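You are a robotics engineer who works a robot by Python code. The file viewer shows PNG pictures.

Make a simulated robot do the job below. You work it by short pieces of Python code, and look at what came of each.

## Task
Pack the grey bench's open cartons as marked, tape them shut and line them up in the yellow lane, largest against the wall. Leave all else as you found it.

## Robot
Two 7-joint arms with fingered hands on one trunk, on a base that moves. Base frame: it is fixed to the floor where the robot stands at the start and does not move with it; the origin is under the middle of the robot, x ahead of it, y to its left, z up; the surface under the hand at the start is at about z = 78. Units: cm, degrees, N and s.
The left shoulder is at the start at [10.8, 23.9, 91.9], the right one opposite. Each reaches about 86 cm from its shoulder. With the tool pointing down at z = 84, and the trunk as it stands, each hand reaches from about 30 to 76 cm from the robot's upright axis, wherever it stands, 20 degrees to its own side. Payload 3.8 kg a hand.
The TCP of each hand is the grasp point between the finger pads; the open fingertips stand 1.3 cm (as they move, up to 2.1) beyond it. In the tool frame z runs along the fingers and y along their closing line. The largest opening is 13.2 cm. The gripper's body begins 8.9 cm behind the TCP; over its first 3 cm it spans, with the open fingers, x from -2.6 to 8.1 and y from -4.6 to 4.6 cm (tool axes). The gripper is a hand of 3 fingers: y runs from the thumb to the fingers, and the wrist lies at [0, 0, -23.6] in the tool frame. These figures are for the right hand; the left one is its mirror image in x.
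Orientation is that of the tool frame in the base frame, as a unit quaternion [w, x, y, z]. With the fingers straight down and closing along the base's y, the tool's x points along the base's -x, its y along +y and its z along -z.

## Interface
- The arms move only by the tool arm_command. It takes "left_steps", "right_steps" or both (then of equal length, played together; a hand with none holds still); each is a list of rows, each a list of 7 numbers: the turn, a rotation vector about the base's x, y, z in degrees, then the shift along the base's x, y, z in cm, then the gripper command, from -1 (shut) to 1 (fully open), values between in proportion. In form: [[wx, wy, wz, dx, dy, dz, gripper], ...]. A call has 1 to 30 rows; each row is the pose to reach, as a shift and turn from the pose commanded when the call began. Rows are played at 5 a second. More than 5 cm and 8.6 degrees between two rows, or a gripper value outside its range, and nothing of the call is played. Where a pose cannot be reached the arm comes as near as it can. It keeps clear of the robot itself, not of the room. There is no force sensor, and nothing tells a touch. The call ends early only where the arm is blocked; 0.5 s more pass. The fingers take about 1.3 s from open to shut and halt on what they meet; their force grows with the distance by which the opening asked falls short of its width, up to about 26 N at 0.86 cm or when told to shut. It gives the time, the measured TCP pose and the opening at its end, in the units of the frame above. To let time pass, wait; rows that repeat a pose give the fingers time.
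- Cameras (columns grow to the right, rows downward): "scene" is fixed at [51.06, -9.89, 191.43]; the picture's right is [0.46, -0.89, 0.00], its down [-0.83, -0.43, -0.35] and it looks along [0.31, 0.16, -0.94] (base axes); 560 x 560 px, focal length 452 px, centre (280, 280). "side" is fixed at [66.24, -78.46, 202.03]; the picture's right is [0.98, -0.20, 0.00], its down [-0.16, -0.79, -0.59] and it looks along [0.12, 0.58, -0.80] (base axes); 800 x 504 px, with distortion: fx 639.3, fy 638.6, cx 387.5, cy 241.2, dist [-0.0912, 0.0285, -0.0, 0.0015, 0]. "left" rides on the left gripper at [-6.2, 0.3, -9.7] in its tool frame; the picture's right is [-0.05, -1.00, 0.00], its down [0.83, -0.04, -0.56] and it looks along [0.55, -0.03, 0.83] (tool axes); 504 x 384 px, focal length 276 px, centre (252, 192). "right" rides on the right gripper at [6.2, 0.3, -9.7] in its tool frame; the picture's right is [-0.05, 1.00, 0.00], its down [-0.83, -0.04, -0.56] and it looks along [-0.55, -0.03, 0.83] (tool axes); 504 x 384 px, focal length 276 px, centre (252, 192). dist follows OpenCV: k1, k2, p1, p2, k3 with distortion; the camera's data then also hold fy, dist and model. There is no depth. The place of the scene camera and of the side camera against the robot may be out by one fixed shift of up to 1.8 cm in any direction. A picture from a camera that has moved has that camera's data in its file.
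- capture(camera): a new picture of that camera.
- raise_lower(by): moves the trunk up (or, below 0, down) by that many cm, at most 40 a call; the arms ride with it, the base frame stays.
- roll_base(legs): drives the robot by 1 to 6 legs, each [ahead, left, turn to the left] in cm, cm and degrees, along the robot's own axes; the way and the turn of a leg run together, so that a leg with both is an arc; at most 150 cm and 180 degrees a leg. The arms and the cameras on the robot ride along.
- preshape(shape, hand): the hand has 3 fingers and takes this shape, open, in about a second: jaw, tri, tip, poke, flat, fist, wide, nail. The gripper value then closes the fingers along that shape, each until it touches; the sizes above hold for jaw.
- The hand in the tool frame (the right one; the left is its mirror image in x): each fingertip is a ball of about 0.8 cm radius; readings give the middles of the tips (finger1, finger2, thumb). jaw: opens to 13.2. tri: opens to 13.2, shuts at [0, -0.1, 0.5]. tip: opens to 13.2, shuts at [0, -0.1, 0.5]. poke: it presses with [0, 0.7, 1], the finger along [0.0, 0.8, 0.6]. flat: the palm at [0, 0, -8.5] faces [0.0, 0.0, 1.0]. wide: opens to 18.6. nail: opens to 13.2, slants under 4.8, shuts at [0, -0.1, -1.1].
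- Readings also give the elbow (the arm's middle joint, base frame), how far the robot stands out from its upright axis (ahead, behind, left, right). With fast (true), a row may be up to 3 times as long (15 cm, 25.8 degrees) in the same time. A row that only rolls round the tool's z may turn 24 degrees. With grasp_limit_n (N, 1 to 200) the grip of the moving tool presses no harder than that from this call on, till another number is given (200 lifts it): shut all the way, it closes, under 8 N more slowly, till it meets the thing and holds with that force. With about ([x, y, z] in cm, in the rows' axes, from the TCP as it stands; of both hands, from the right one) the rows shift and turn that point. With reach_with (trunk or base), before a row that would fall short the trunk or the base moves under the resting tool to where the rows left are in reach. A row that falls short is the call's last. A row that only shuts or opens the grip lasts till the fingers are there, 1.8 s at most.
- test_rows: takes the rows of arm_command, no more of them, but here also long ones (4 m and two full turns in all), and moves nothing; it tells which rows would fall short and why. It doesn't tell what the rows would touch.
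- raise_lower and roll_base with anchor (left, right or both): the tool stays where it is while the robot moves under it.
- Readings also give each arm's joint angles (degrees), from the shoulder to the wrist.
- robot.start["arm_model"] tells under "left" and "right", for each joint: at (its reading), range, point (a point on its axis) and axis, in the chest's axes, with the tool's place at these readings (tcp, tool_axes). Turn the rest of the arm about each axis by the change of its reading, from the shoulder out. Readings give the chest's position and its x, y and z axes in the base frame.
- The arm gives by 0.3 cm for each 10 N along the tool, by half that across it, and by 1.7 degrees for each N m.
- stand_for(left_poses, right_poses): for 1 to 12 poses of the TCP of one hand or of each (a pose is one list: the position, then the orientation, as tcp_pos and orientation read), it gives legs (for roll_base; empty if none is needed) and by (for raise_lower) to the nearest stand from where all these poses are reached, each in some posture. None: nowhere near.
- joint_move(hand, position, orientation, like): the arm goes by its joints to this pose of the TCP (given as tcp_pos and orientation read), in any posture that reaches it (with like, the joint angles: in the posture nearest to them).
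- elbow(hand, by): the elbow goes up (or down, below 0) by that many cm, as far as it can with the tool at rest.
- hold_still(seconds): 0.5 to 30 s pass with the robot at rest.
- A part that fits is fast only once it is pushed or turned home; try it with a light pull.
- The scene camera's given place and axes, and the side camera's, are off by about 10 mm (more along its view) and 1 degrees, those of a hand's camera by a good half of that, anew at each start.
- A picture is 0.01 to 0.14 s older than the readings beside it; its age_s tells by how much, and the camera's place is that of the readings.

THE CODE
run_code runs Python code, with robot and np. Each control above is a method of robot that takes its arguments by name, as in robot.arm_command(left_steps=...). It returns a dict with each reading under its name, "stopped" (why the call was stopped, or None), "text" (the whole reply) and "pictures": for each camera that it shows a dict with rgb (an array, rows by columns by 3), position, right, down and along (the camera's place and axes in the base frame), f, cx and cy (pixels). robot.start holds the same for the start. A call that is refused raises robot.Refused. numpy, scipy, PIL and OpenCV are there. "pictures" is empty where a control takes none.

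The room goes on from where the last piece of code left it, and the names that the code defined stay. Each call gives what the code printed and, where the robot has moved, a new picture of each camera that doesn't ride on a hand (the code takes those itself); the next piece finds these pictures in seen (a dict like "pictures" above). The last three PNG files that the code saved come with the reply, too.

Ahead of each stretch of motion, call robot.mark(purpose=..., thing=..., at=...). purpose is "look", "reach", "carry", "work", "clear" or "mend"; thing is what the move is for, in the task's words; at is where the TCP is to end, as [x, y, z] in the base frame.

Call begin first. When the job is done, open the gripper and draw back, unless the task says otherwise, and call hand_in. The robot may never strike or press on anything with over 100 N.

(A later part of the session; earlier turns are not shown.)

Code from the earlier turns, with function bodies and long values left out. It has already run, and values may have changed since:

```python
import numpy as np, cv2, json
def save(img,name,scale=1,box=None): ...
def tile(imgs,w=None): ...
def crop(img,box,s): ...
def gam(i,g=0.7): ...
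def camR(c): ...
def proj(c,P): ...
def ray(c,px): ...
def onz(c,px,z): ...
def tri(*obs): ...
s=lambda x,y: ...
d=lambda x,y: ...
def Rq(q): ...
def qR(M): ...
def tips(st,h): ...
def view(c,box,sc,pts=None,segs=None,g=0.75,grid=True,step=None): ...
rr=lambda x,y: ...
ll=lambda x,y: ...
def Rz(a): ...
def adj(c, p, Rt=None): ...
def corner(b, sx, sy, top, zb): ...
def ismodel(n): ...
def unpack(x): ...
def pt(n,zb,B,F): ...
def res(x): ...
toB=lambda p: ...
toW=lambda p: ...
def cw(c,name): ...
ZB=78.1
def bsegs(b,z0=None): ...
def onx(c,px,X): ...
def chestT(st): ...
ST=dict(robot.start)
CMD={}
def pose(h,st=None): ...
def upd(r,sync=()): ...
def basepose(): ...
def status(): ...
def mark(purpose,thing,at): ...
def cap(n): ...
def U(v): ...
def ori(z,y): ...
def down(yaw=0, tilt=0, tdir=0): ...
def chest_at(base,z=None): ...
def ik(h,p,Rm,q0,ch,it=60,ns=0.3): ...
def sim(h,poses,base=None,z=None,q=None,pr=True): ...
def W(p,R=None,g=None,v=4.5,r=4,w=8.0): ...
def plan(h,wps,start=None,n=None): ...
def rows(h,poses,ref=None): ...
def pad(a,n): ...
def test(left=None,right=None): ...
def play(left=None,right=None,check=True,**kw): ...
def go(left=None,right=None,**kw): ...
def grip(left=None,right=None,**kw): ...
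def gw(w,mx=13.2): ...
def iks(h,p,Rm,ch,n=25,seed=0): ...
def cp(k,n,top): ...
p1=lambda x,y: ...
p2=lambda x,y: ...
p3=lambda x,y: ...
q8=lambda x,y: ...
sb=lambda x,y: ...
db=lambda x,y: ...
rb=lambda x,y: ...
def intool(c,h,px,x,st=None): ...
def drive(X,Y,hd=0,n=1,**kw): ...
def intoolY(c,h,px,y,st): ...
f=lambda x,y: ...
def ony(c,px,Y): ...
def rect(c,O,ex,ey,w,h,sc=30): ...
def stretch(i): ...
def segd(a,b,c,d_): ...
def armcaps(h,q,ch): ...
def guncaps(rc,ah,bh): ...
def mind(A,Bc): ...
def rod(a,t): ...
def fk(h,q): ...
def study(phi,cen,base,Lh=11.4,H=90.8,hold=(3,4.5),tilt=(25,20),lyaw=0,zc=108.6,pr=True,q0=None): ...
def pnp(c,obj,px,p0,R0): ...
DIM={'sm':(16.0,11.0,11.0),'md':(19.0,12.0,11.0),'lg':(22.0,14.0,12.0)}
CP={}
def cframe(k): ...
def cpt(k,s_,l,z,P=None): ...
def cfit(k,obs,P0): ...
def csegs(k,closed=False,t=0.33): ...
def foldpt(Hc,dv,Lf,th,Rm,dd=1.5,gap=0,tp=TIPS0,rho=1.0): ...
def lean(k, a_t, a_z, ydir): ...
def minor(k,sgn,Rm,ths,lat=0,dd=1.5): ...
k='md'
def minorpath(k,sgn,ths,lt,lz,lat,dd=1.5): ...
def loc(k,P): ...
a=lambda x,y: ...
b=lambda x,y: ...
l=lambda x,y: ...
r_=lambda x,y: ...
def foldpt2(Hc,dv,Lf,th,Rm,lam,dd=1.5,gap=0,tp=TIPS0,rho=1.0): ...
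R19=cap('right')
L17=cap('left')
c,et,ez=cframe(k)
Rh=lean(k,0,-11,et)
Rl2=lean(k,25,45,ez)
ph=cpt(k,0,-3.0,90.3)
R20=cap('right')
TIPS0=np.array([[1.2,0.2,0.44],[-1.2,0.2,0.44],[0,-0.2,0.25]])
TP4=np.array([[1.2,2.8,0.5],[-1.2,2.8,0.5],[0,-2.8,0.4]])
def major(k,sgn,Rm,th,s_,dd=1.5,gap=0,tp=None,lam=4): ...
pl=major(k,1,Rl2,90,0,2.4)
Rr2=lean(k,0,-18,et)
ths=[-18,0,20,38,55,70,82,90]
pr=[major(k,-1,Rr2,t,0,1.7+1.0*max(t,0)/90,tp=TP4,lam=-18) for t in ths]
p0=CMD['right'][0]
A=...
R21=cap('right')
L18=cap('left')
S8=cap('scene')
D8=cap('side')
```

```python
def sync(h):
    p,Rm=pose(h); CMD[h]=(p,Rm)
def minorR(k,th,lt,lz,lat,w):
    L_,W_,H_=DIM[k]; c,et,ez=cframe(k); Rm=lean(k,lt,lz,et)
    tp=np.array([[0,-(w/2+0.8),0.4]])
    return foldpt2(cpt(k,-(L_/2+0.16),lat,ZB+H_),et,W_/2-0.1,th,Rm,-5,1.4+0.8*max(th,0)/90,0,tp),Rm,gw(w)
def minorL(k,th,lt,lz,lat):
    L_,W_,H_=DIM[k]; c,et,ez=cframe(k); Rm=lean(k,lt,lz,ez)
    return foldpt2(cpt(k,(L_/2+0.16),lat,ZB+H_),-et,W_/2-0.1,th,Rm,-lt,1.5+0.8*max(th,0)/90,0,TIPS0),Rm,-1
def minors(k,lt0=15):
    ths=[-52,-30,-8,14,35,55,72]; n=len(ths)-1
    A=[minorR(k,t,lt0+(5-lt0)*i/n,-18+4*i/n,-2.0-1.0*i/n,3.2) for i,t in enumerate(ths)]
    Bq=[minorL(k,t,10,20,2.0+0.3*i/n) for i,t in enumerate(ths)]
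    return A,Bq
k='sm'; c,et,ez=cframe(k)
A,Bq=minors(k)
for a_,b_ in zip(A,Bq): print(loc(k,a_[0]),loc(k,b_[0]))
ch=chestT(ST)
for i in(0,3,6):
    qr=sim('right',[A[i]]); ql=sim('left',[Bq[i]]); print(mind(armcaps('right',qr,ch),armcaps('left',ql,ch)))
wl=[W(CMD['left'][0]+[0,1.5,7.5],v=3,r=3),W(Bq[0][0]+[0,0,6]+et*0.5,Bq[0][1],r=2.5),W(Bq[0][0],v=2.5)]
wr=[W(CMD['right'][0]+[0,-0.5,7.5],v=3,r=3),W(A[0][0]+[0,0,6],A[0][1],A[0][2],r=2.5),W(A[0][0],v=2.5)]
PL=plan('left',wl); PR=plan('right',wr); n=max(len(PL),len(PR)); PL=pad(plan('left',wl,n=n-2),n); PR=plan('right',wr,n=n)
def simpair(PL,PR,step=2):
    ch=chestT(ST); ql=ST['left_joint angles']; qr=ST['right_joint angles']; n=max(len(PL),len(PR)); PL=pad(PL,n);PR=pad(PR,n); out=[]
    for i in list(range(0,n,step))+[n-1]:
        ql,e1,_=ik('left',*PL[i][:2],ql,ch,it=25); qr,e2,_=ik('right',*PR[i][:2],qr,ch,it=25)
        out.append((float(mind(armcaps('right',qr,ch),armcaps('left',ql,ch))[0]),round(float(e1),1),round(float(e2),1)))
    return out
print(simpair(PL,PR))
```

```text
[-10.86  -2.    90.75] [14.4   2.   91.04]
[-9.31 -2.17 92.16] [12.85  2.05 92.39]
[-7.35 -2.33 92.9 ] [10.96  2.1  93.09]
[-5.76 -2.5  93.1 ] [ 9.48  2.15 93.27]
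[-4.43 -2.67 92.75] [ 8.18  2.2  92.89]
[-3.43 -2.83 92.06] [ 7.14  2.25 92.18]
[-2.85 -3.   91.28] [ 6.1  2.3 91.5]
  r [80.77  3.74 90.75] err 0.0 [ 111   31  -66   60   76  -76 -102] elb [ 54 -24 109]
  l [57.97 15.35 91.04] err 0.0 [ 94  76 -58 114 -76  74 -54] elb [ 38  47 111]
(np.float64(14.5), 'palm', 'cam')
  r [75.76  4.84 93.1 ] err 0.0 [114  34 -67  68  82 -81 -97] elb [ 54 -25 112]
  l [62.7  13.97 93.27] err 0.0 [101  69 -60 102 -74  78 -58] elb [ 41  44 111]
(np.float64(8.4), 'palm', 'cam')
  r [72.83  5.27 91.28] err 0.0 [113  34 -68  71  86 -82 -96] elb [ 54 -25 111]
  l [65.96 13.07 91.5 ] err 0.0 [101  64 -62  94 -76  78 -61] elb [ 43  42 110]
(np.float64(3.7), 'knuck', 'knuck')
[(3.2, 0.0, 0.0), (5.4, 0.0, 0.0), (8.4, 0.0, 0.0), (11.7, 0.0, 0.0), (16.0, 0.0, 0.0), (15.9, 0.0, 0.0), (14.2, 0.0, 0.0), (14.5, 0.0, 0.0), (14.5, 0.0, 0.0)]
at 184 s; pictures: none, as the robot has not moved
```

```python
mark('reach','small carton short flaps',A[0][0])
play(left=PL,right=PR); status()
sync('left');sync('right')
S9=cap('scene');D9=cap('side')
mark('work','small carton short flaps',A[-1][0])
play(right=A[1:],left=Bq[1:]); status()
R22=cap('right');L19=cap('left')
save(tile([view(L19,(0,0,504,384),1.8,segs=csegs('sm')),view(R22,(0,0,504,384),1.8,segs=csegs('sm'))]),'a.png')
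save(tile([view(S9,(180,230,320,370),5.5),view(D9,(290,150,430,290),5.5)]),'b.png')
```

```text
t 188.8 base [12.23 -2.84  4.3 ] chest [ 15.62  -2.53 108.88] bow 25.2 stopped None
left [57.84 15.32 90.99] z [ 0.05 -0.37 -0.93] y [ 0.34  0.88 -0.33] w 0.0 err [-0.13 -0.03 -0.05] [-0.12 -0.06  0.2 ] 
   q [90.9, 75.1, -53.6, 114.8, -77.2, 76.1, -53.5] elb [ 37.9   47.12 109.3 ]
right [80.68  4.15 91.18] z [ 0.32  0.22 -0.92] y [-0.9   0.37 -0.23] w 3.43 err [-0.08  0.41  0.43] [0.39 0.07 0.34] 
   q [110.3, 31.0, -63.3, 60.9, 74.1, -76.9, -102.2] elb [ 54.62 -24.28 109.05]
t 192.2 base [12.24 -2.84  4.3 ] chest [ 15.79  -2.45 108.68] bow 25.3 stopped None
left [66.12 13.04 91.71] z [ 0.05 -0.37 -0.93] y [ 0.34  0.88 -0.33] w 0.0 err [ 0.16 -0.03  0.21] [0.23 0.15 0.05] 
   q [97.4, 62.2, -55.9, 94.3, -79.3, 81.7, -60.3] elb [ 43.83  42.23 108.49]
right [72.9   4.94 91.14] z [ 0.17  0.2  -0.96] y [-0.94  0.33 -0.09] w 3.3 err [ 0.06 -0.33 -0.14] [-0.01 -0.75 -0.06] 
   q [110.0, 33.4, -62.8, 72.8, 81.0, -85.1, -94.9] elb [ 54.62 -25.92 108.94]
at 194 s; pictures: scene, side, a.png, b.png
```

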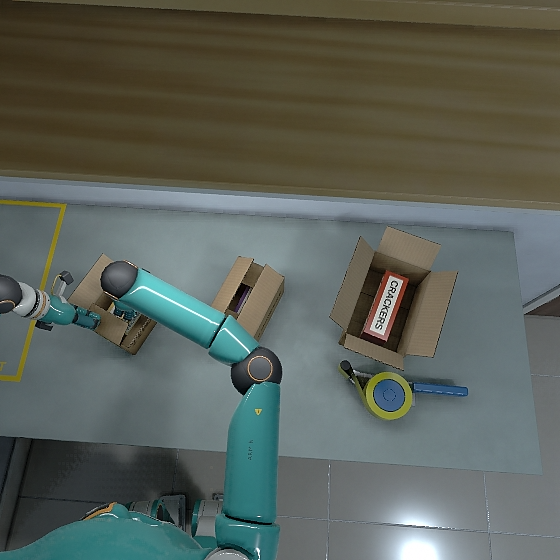

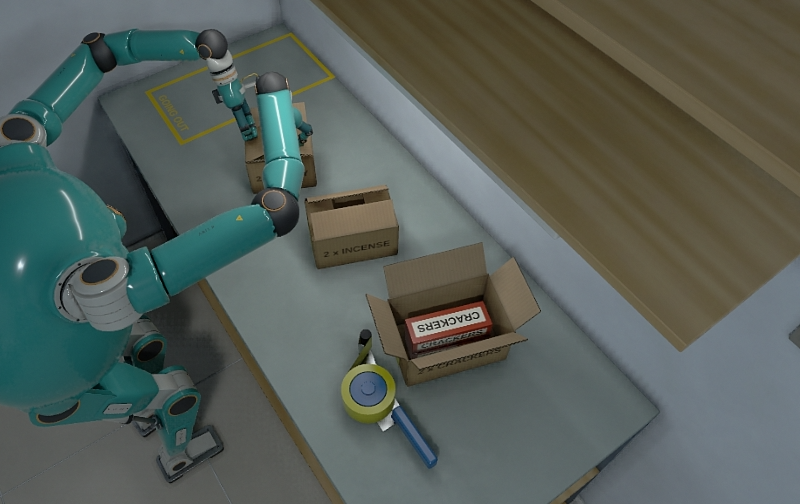

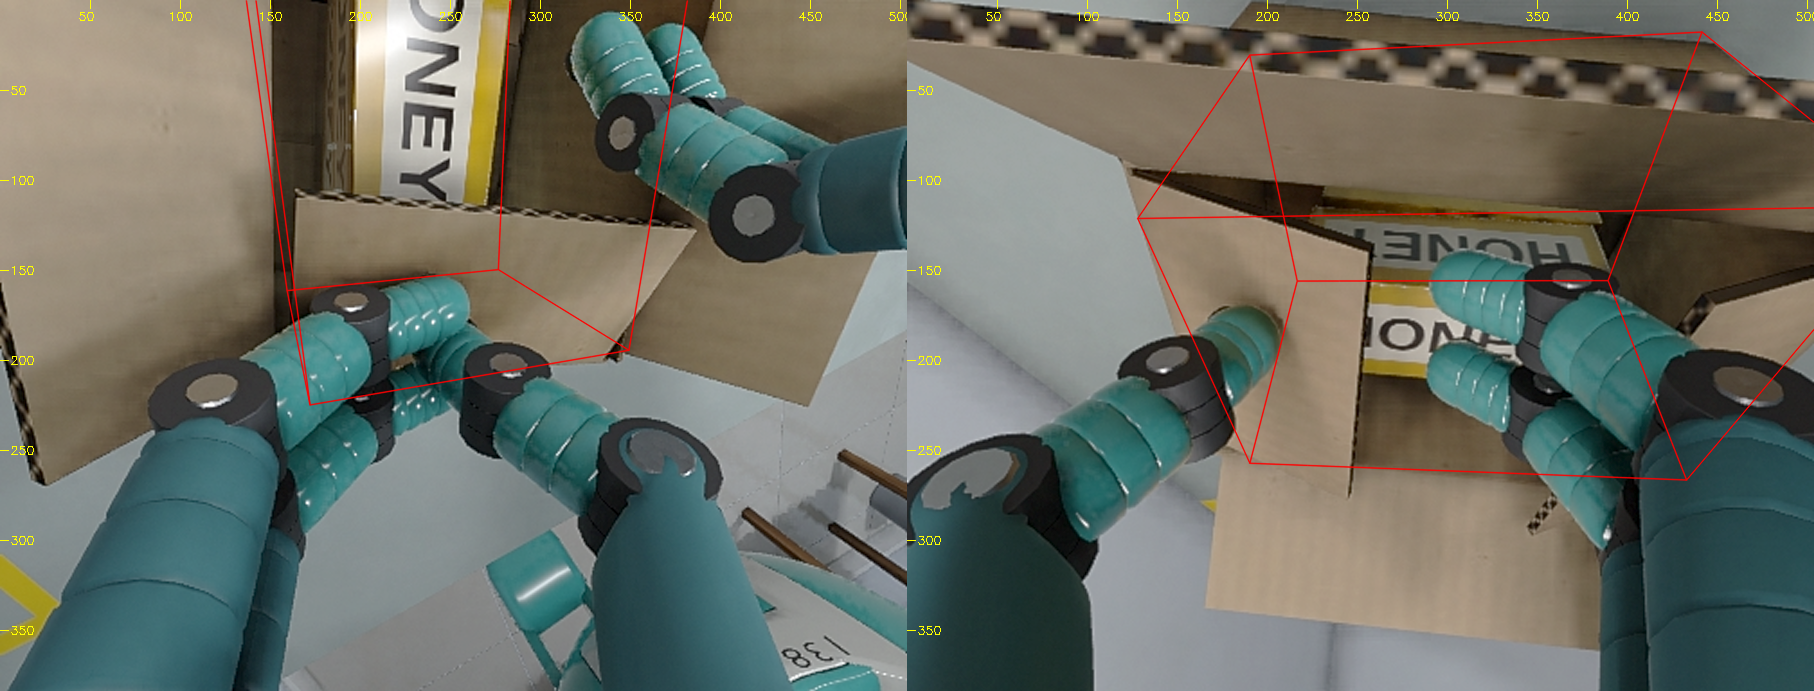

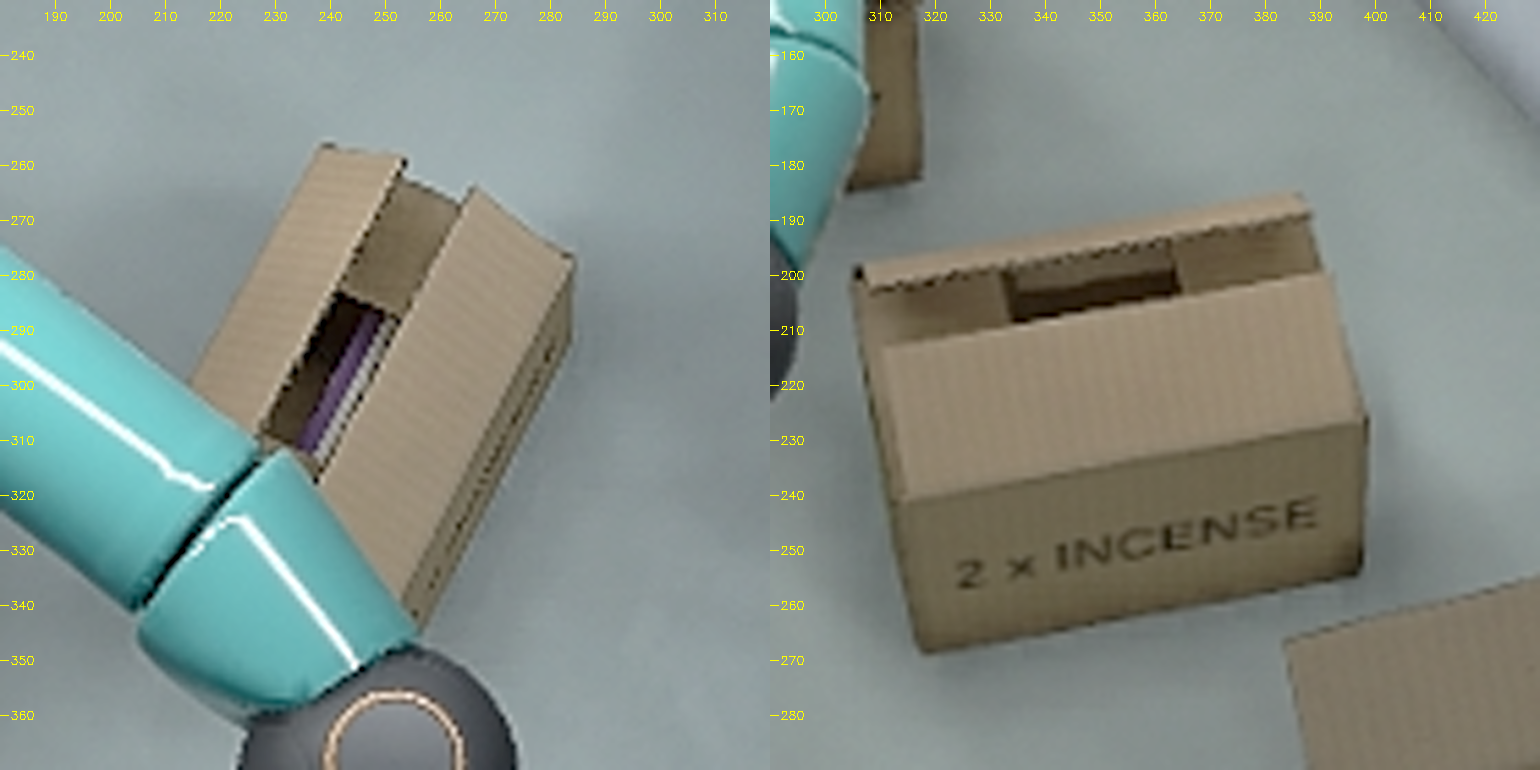

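```python
cfit('sm',[(R22,(-8,-5.5,89.1),r_(1130,172)),(R22,(-8,5.5,89.1),r_(1224,450)),(L19,(8,-5.5,89.1),l(618,352))],CP['sm'])
S10=cap('scene');D10=cap('side')
save(tile([view(L19,(0,0,504,384),1.8,segs=csegs('sm')),view(R22,(0,0,504,384),1.8,segs=csegs('sm'))]),'a.png')
save(tile([view(S10,(50,230,190,370),5.5,segs=csegs('sm')),view(D10,(220,80,360,220),5.5,segs=csegs('sm'))]),'b.png')
a=lambda x,y:(180+x/5.5,230+y/5.5); b=lambda x,y:(290+(x-770)/5.5,150+y/5.5)
cfit('md',[(D9,(9.83,-6.33,78.1),b(921,655)),(D9,(-9.83,-6.33,78.1),b(1361,574)),(D9,(-9.83,-6.33,89.4),b(1369,420)),(D9,(9.83,-6.33,89.4),b(900,502)),(S9,(-9.83,-6.33,89.4),a(576,258)),(S9,(-9.83,6.33,89.4),a(321,145))],CP['md'])
for n,o in[('L',[(S9,a(405,160)),(D9,b(1310,213))]),('R',[(S9,a(474,187)),(D9,b(1324,272))])]:
    X,e=tri(*o); print(n,loc('md',X),e)
```

```text
sm [ 71.23   8.58 -23.04] res cm [-0.05  0.1  -0.02 -0.1   0.03  0.12]
md [ 74.32 -19.7  -21.56] res cm [-0.35  0.19  0.09  0.08 -0.01 -0.15 -0.43  0.03  0.05 -0.25  0.   -0.27]
L [-9.17  1.57 93.23] [0.02, 0.02]
R [-9.09 -1.75 93.47] [0.11, 0.11]
at 196 s; pictures: a.png, b.png
```

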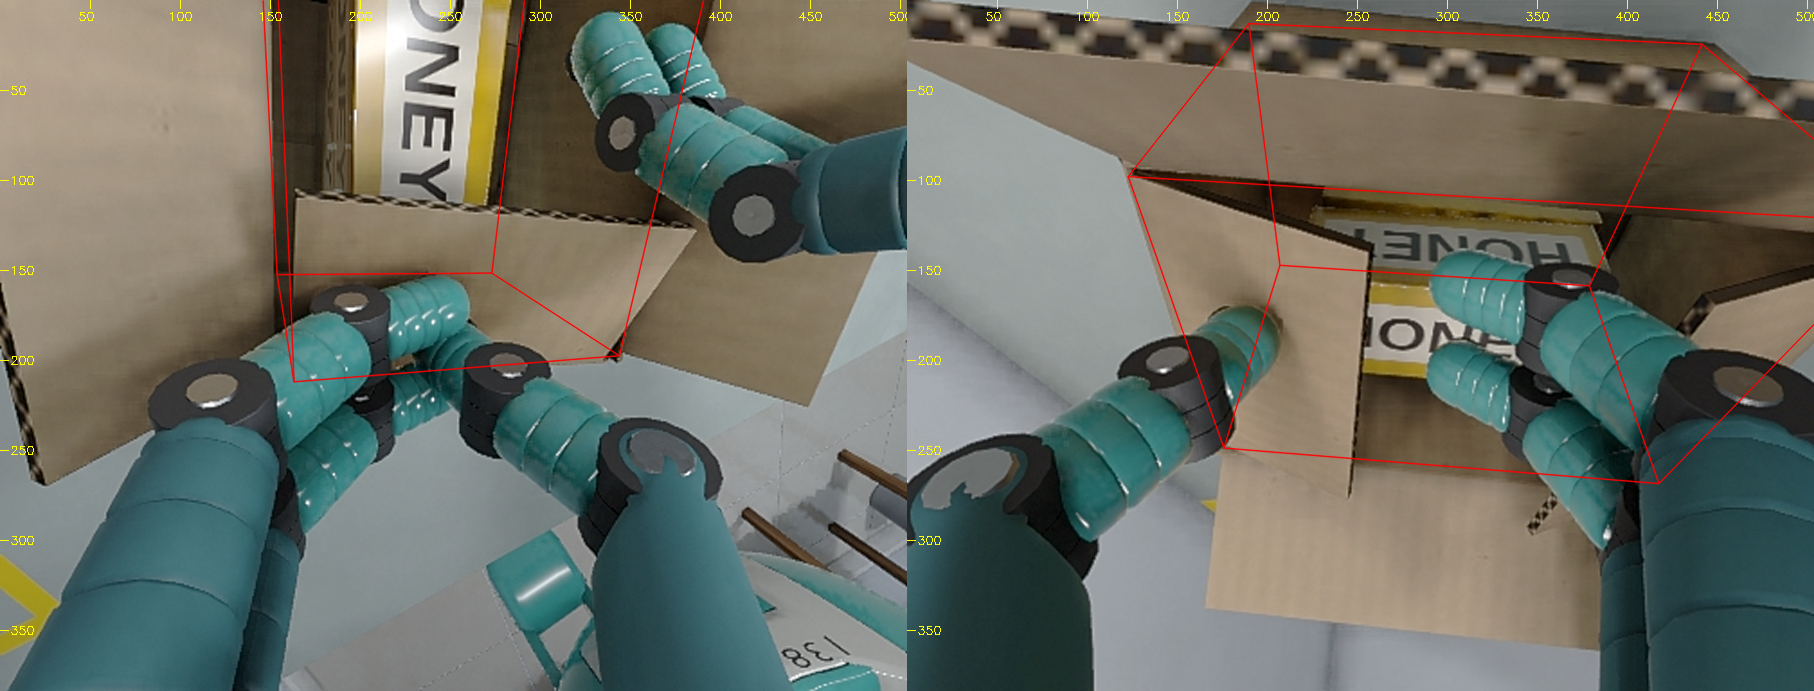

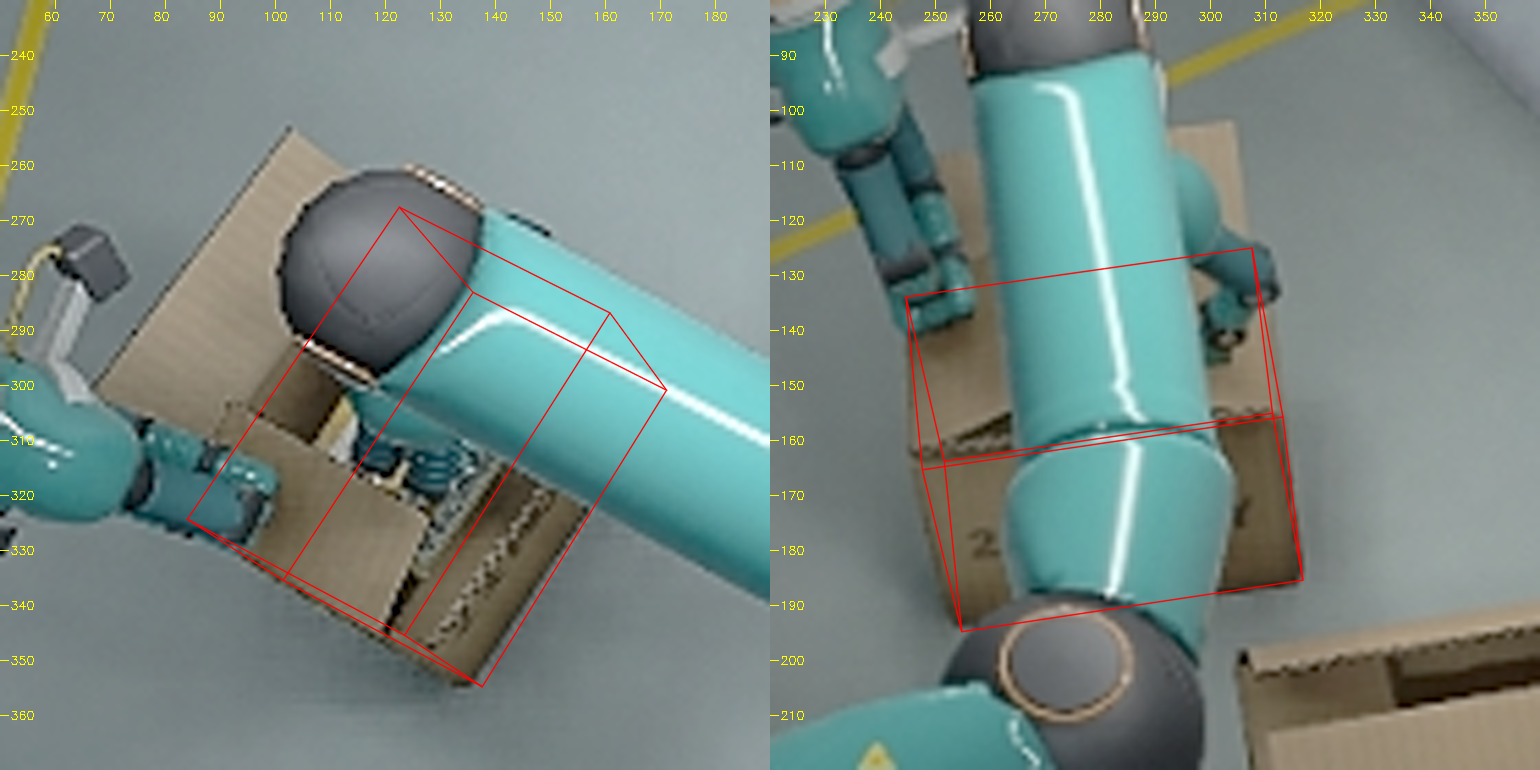

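```python
CP['sm']=np.array([71.15,8.55,-24.0])
def holdminors(k,w,latl=-2.9):
    L_,W_,H_=DIM[k]; c,et,ez=cframe(k); top=ZB+H_
    Rh=lean(k,0,-11,et); ph=cpt(k,0,latl,top+1.05); Rl2=lean(k,15,35,ez)
    p0=major(k,1,Rl2,-54,0,1.4)
    pr=CMD['right'][0]; up=top+W_/2*0.62+1.7
    wr=[W([pr[0],pr[1],up-0.6],v=2.5,r=1.2),W([ph[0],ph[1],up],Rh,gw(w),r=1),W(ph,v=1.6)]
    pl=CMD['left'][0]; zl=top+W_/2*0.8+3.2
    wl=[W([pl[0],pl[1],zl]+1.0*ez+1.0*et,v=3.5,r=2),W([p0[0],p0[1],zl],Rl2,r=2),W(p0,v=2.5)]
    return wl,wr,Rl2
def foldL(k,Rl2,ths=(-34,-12,10,30,48,64,77,87)):
    return [(major(k,1,Rl2,t,0,1.4+1.1*max(t,0)/90),Rl2,-1) for t in ths]
wl,wr,Rl2=holdminors(k,8.2)
PL=plan('left',wl);PR=plan('right',wr); print(len(PL),len(PR),simpair(PL,PR))
mark('work','small carton short flaps',wr[-1]['p'])
play(left=PL,right=PR); R23=cap('right'); status()
F_=foldL(k,Rl2); mark('work','small carton long flap',F_[-1][0])
play(left=F_); status()
R24=cap('right');L20=cap('left')
save(tile([view(R23,(0,0,504,384),1.8,segs=csegs('sm')),view(R24,(0,0,504,384),1.8,segs=csegs('sm'))]),'a.png'); save(view(L20,(0,0,504,384),1.8,segs=csegs('sm',True)),'b.png')
```

```text
7 7 [(4.3, 0.0, 0.0), (6.2, 0.0, 0.0), (11.2, 0.0, 0.0), (11.3, 0.0, 0.0), (11.3, 0.0, 0.0)]
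t 199.3 base [12.22 -2.85  4.3 ] chest [ 15.73  -2.48 108.69] bow 25.3 stopped None
left [76.06 19.02 91.88] z [-0.03 -0.6  -0.8 ] y [ 0.47  0.7  -0.54] w 0.0 err [ 0.2  -0.11  0.2 ] [ 0.23  0.18 -0.04] 
   q [99.8, 49.5, -50.8, 45.7, -69.6, 92.2, -103.7] elb [ 47.44  36.03 107.12]
right [69.96  5.61 90.35] z [ 0.1   0.17 -0.98] y [-0.91  0.41 -0.02] w 8.37 err [-0.01 -0.29  0.2 ] [-0.53 -1.3  -0.02] 
   q [109.8, 31.3, -62.2, 73.2, 82.6, -89.1, -87.2] elb [ 54.54 -24.64 108.66]
t 202.7 base [12.23 -2.84  4.3 ] chest [ 15.79  -2.49 108.73] bow 25.3 stopped None
left [72.4  11.51 91.75] z [-0.04 -0.6  -0.8 ] y [ 0.47  0.7  -0.55] w 0.0 err [0.16 0.52 0.39] [-0.25  0.31  0.04] 
   q [95.6, 51.3, -50.2, 67.4, -70.2, 83.7, -87.5] elb [ 46.44  37.63 105.49]
right [69.95  5.56 90.33] z [ 0.1   0.16 -0.98] y [-0.91  0.41 -0.03] w 8.03 err [-0.02 -0.34  0.18] [-0.87 -1.28 -0.52] 
   q [109.9, 31.3, -62.3, 73.2, 82.5, -89.3, -86.7] elb [ 54.62 -24.66 108.89]
at 204 s; pictures: scene, side, a.png, b.png
```

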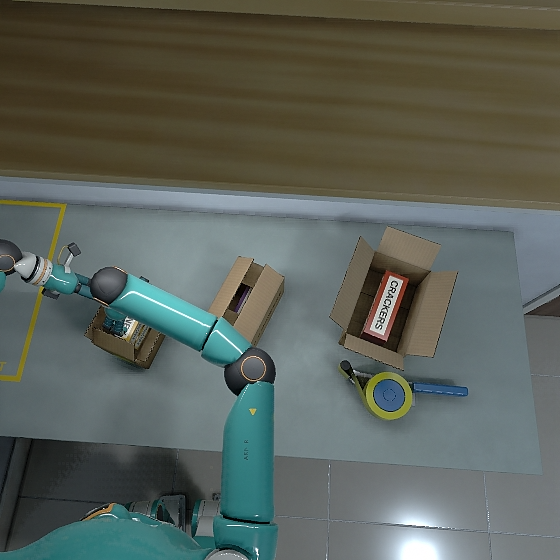

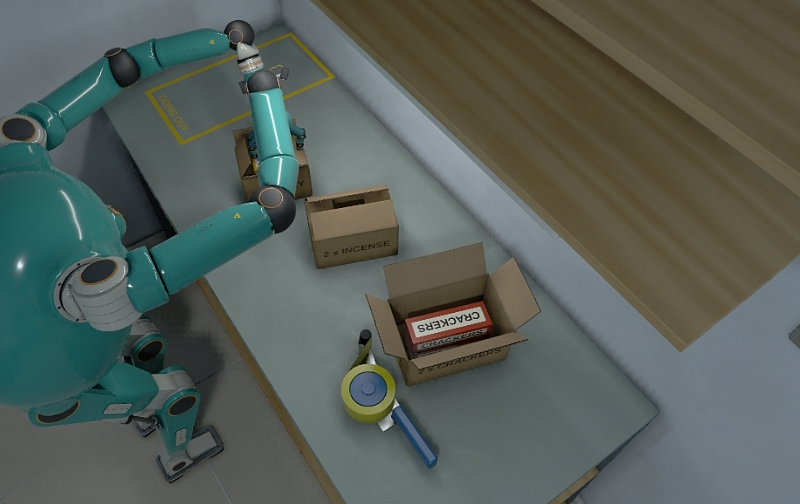

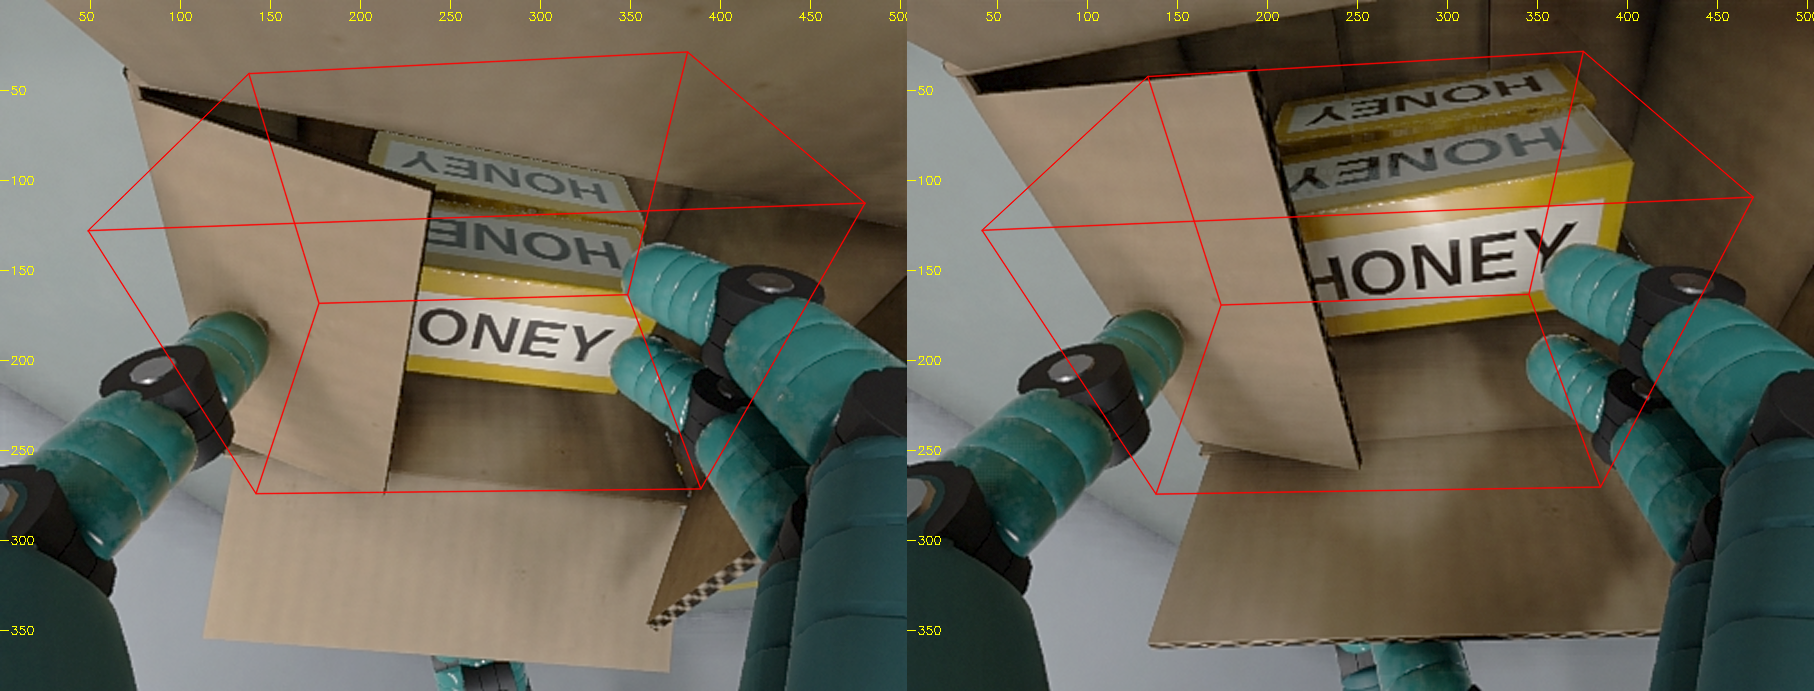

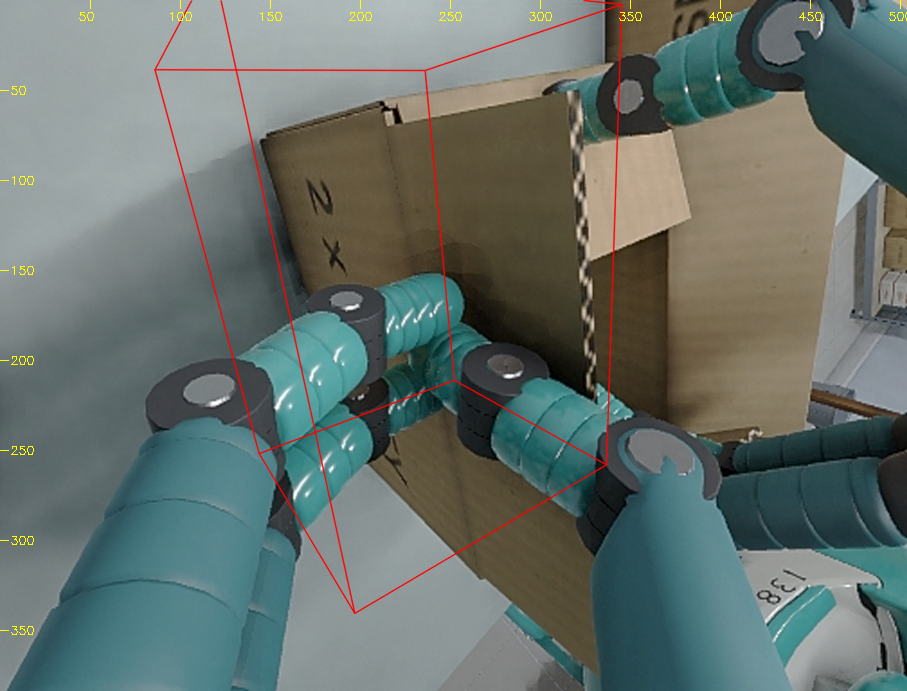

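```python
S10=cap('scene');D10=cap('side')
save(tile([view(S10,(50,250,190,390),5.5),view(D10,(210,90,350,230),5.5)]),'b.png')
obj=[(-8,-5.5,11),(-8,5.5,11),(-8.2,5.83,0),(8.2,5.83,11.2),(-8.2,5.83,11.2)]
cfit('sm',[(R24,(-8,-5.5,89.1),r_(972,77)),(R24,(-8,5.5,89.1),r_(1207,443)),(L20,(-8.2,5.83,78.1),l(262,141)),(L20,(8.2,5.83,89.3),l(480,578)),(L20,(-8.2,5.83,89.3),l(384,103))],CP['sm'])
save(tile([view(L20,(0,0,504,384),1.8,segs=csegs('sm')),view(R24,(0,0,504,384),1.8,segs=csegs('sm'))]),'a.png')
for h in('left','right'): print([loc(k,toW(t)) for t in tips(ST,h)])
```

```text
sm [ 67.78   5.7  -17.81] res cm [-0.43 -0.22 -0.24 -0.03 -0.19  0.1  -0.04  0.21 -0.2   0.35]
[array([-3.92,  6.84, 91.43]), array([-1.62,  7.1 , 90.77]), array([-2.59,  6.86, 91.6 ])]
[array([ 2.72, -0.03, 89.48]), array([ 2.52,  2.31, 89.89]), array([-6.93,  0.08, 90.09])]
at 207 s; pictures: b.png, a.png
```

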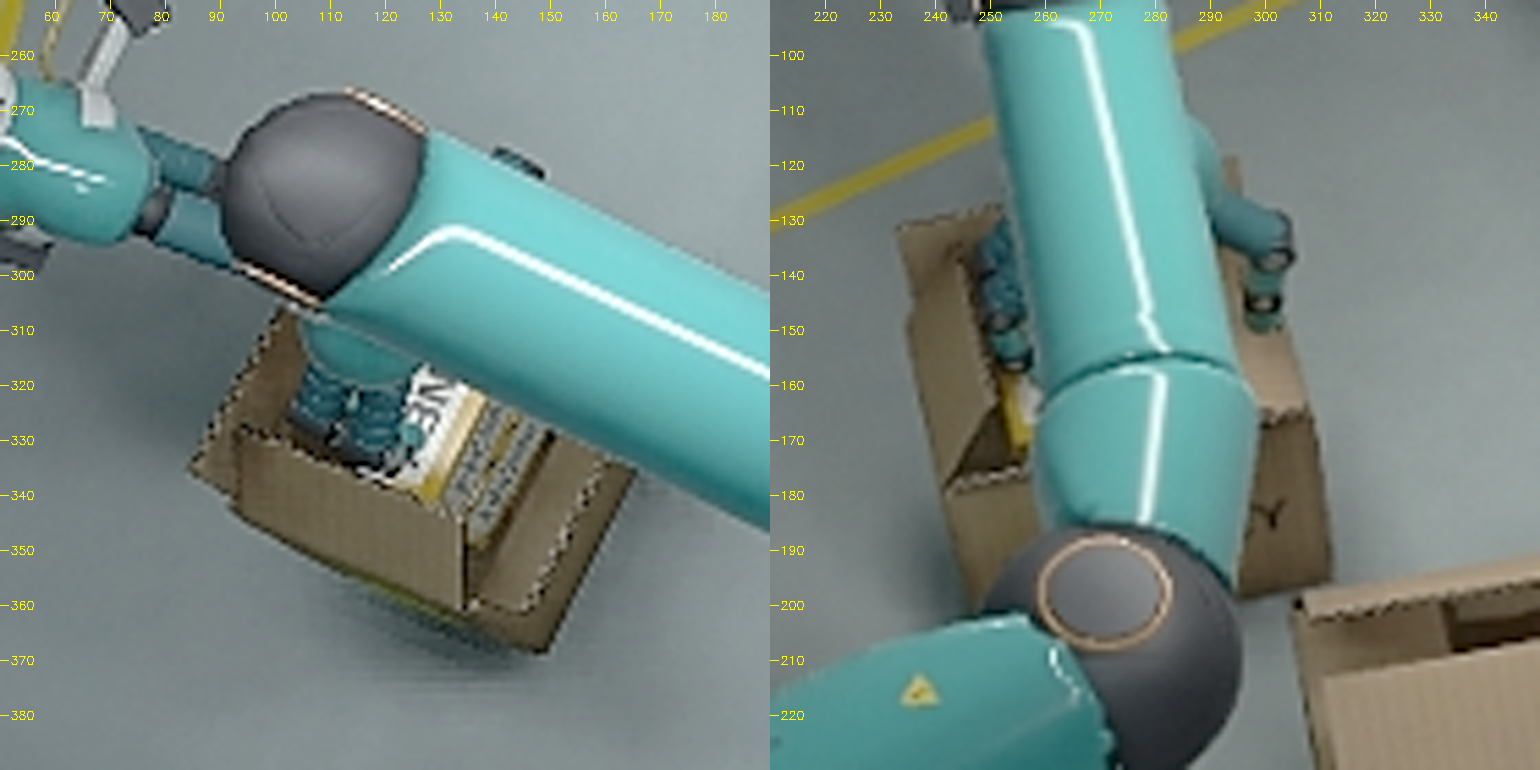

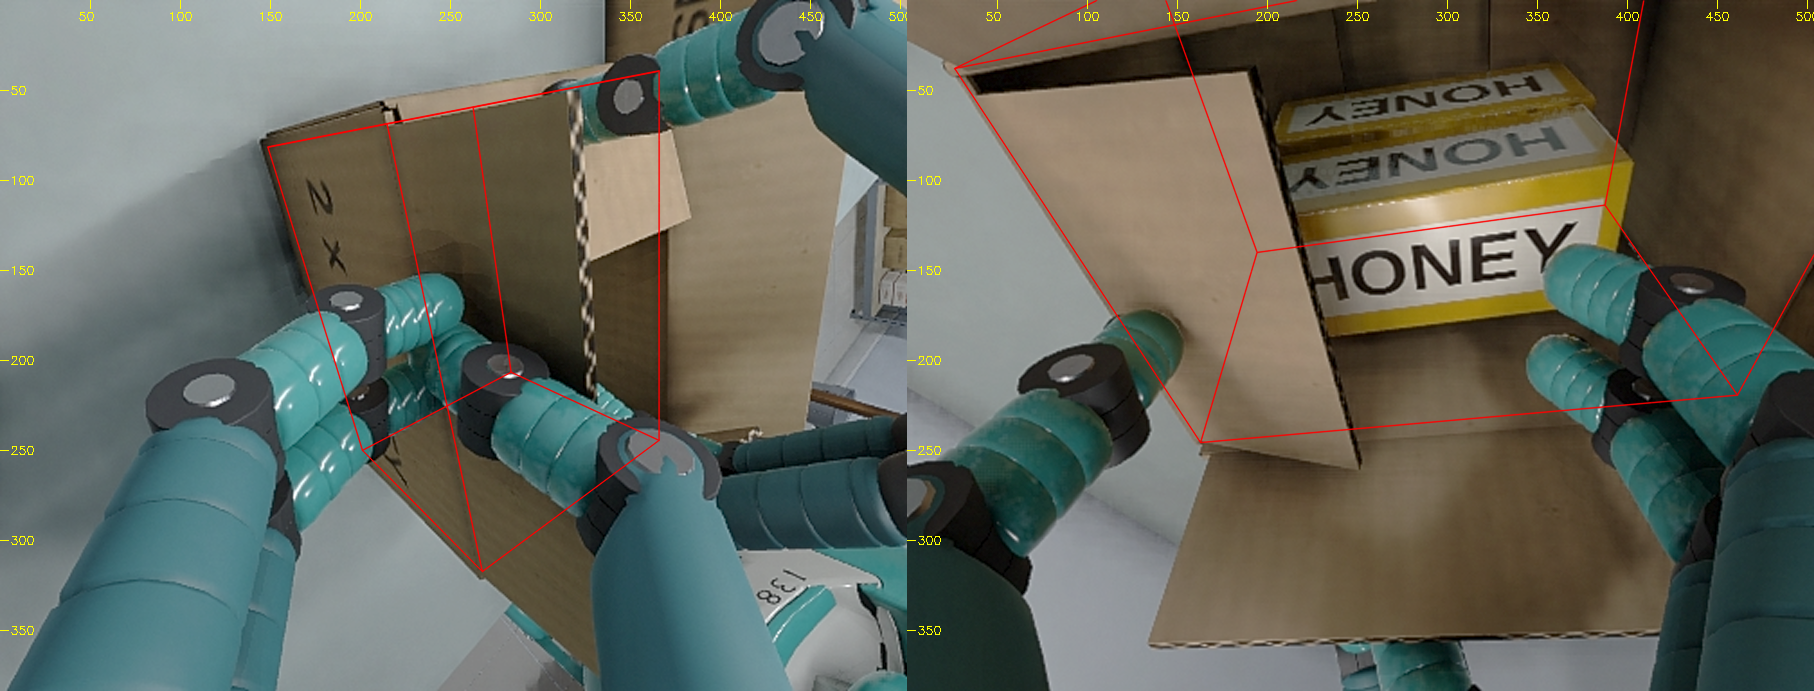

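```python
CP['sm']=np.array([67.8,5.7,-19.0]); c,et,ez=cframe(k)
def pinchminors(k,ths,lat=-2.8,Rh=None):
    L_,W_,H_=DIM[k]; Lf=W_/2-0.1; out=[]
    for t in ths:
        r=Lf-(1.3+0.9*t/90); a=np.radians(t)
        s_=L_/2+0.16-r*np.sin(a)+np.cos(a); z=ZB+H_+r*np.cos(a)+np.sin(a)
        out.append((cpt(k,0,lat,z+0.42),Rh,gw(min(2*s_-1.65,13.2))))
    return out
Rh=lean(k,0,-11,et); Rl2=lean(k,15,35,ez)
pm=pinchminors(k,[28,45,60,74,86,97],Rh=Rh); print([(loc(k,p[0]),round((p[2]+1)*6.6,1)) for p in pm])
p=CMD['right'][0]
mark('mend','small carton short flaps',pm[-1][0])
PR=plan('right',[W(p+[0,0,6.3],v=2.5,r=1),W(cpt(k,1.1,-2.8,96.6),Rh,1.0,r=1),W(cpt(k,1.1,-2.8,93.8),v=1.5)])
PL=plan('left',[W(CMD['left'][0]+ez*2,v=1.5,r=1),W(major(k,1,Rl2,-22,0,1.4),Rl2,v=1.5)])
play(left=PL,right=PR); R23=cap('right')
save(view(R23,(0,0,504,384),2,segs=csegs('sm')),'a.png'); status()
```

```text
[(array([ 0.  , -2.8 , 93.36]), np.float64(12.8)), (array([ 0.  , -2.8 , 92.81]), np.float64(10.9)), (array([ 0.  , -2.8 , 92.14]), np.float64(9.6)), (array([ 0.  , -2.8 , 91.41]), np.float64(8.8)), (array([ 0.  , -2.8 , 90.74]), np.float64(8.3)), (array([ 0.  , -2.8 , 90.13]), np.float64(8.2))]
t 209.6 base [12.23 -2.84  4.3 ] chest [ 15.97  -2.52 108.66] bow 25.5 stopped None
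left [70.97 14.67 93.82] z [ 0.02 -0.6  -0.8 ] y [ 0.41  0.74 -0.54] w 0.0 err [0.2  0.32 0.24] [ 0.15 -0.12 -0.1 ] 
   q [94.8, 59.8, -50.2, 76.2, -67.7, 81.3, -81.5] elb [ 43.82  41.4  106.79]
right [65.97  3.04 93.33] z [ 0.06  0.17 -0.98] y [-0.94  0.33 -0.  ] w 13.18 err [ 0.12 -0.37 -0.47] [-0.35 -0.12 -0.27] 
   q [109.8, 38.4, -59.6, 86.6, 87.4, -92.9, -84.9] elb [ 54.52 -28.36 109.82]
at 211 s; pictures: scene, side, a.png
```

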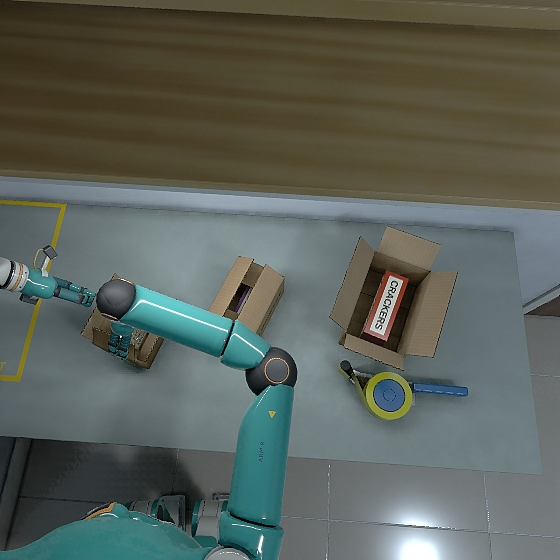

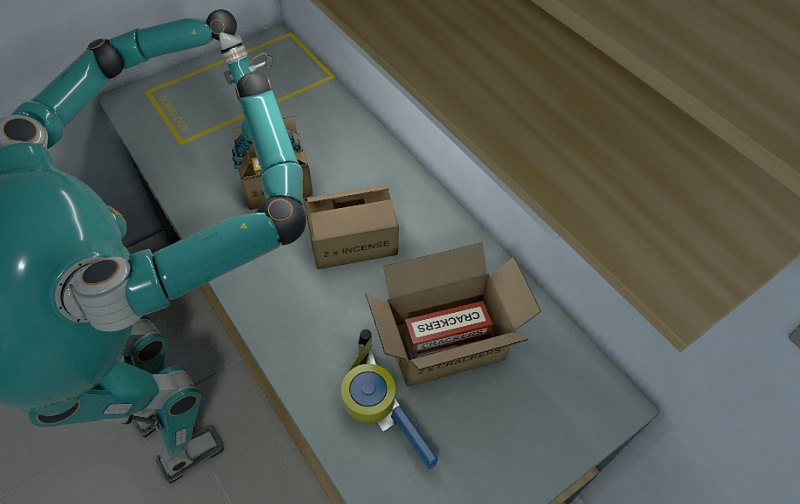

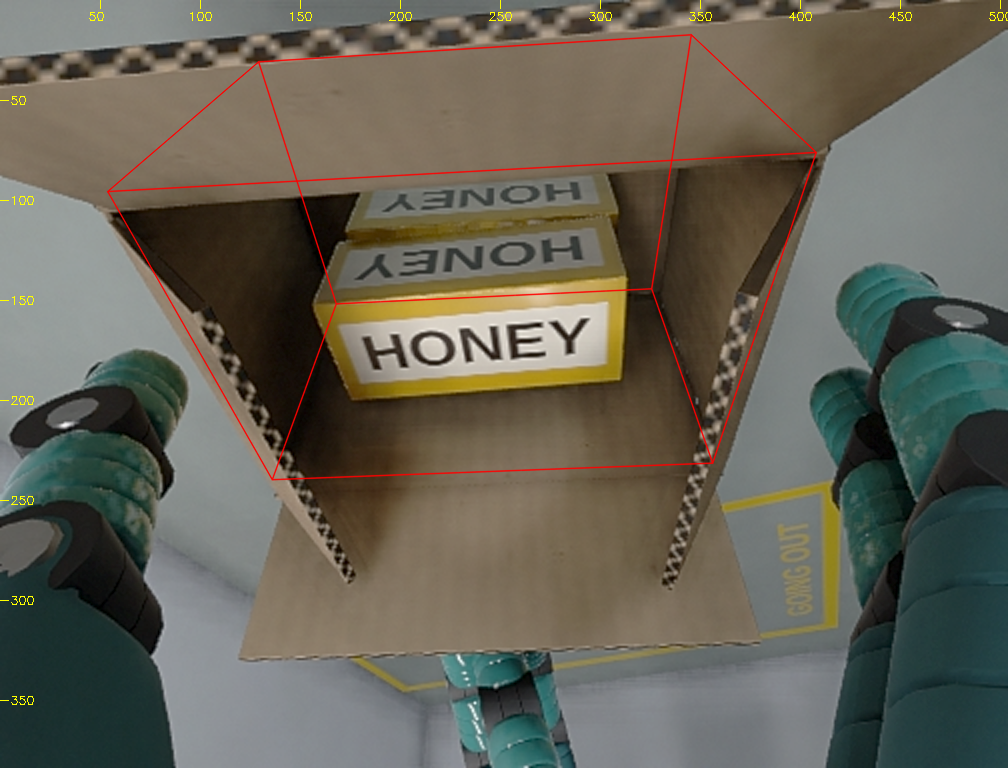

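```python
CP['sm'][:2]+=0.45*ez[:2]; sync('right'); sync('left')
pm=pinchminors(k,[45,60,74,86,97],Rh=Rh)
mark('work','small carton short flaps',pm[-1][0])
play(right=pm); status()
R23=cap('right');L20=cap('left')
save(tile([view(L20,(0,0,504,384),1.8,segs=csegs('sm')),view(R23,(0,0,504,384),1.8,segs=csegs('sm'))]),'a.png')
```

```text
t 213.3 base [12.23 -2.84  4.3 ] chest [ 15.89  -2.49 108.59] bow 25.5 stopped None
left [70.8  14.65 93.85] z [ 0.02 -0.6  -0.8 ] y [ 0.41  0.74 -0.54] w 0.0 err [-0.17 -0.02  0.03] [0. 0. 0.] 
   q [94.8, 59.7, -50.2, 76.2, -67.7, 81.3, -81.5] elb [ 43.82  41.4  106.79]
right [66.75  3.7  91.01] z [ 0.06  0.18 -0.98] y [-0.95  0.32 -0.  ] w 11.3 err [-0.28  0.23  0.88] [ 0.1  -0.08  0.24] 
   q [108.5, 37.2, -61.6, 84.0, 86.2, -89.7, -87.2] elb [ 54.83 -27.8  108.65]
at 215 s; pictures: scene, side, a.png
```

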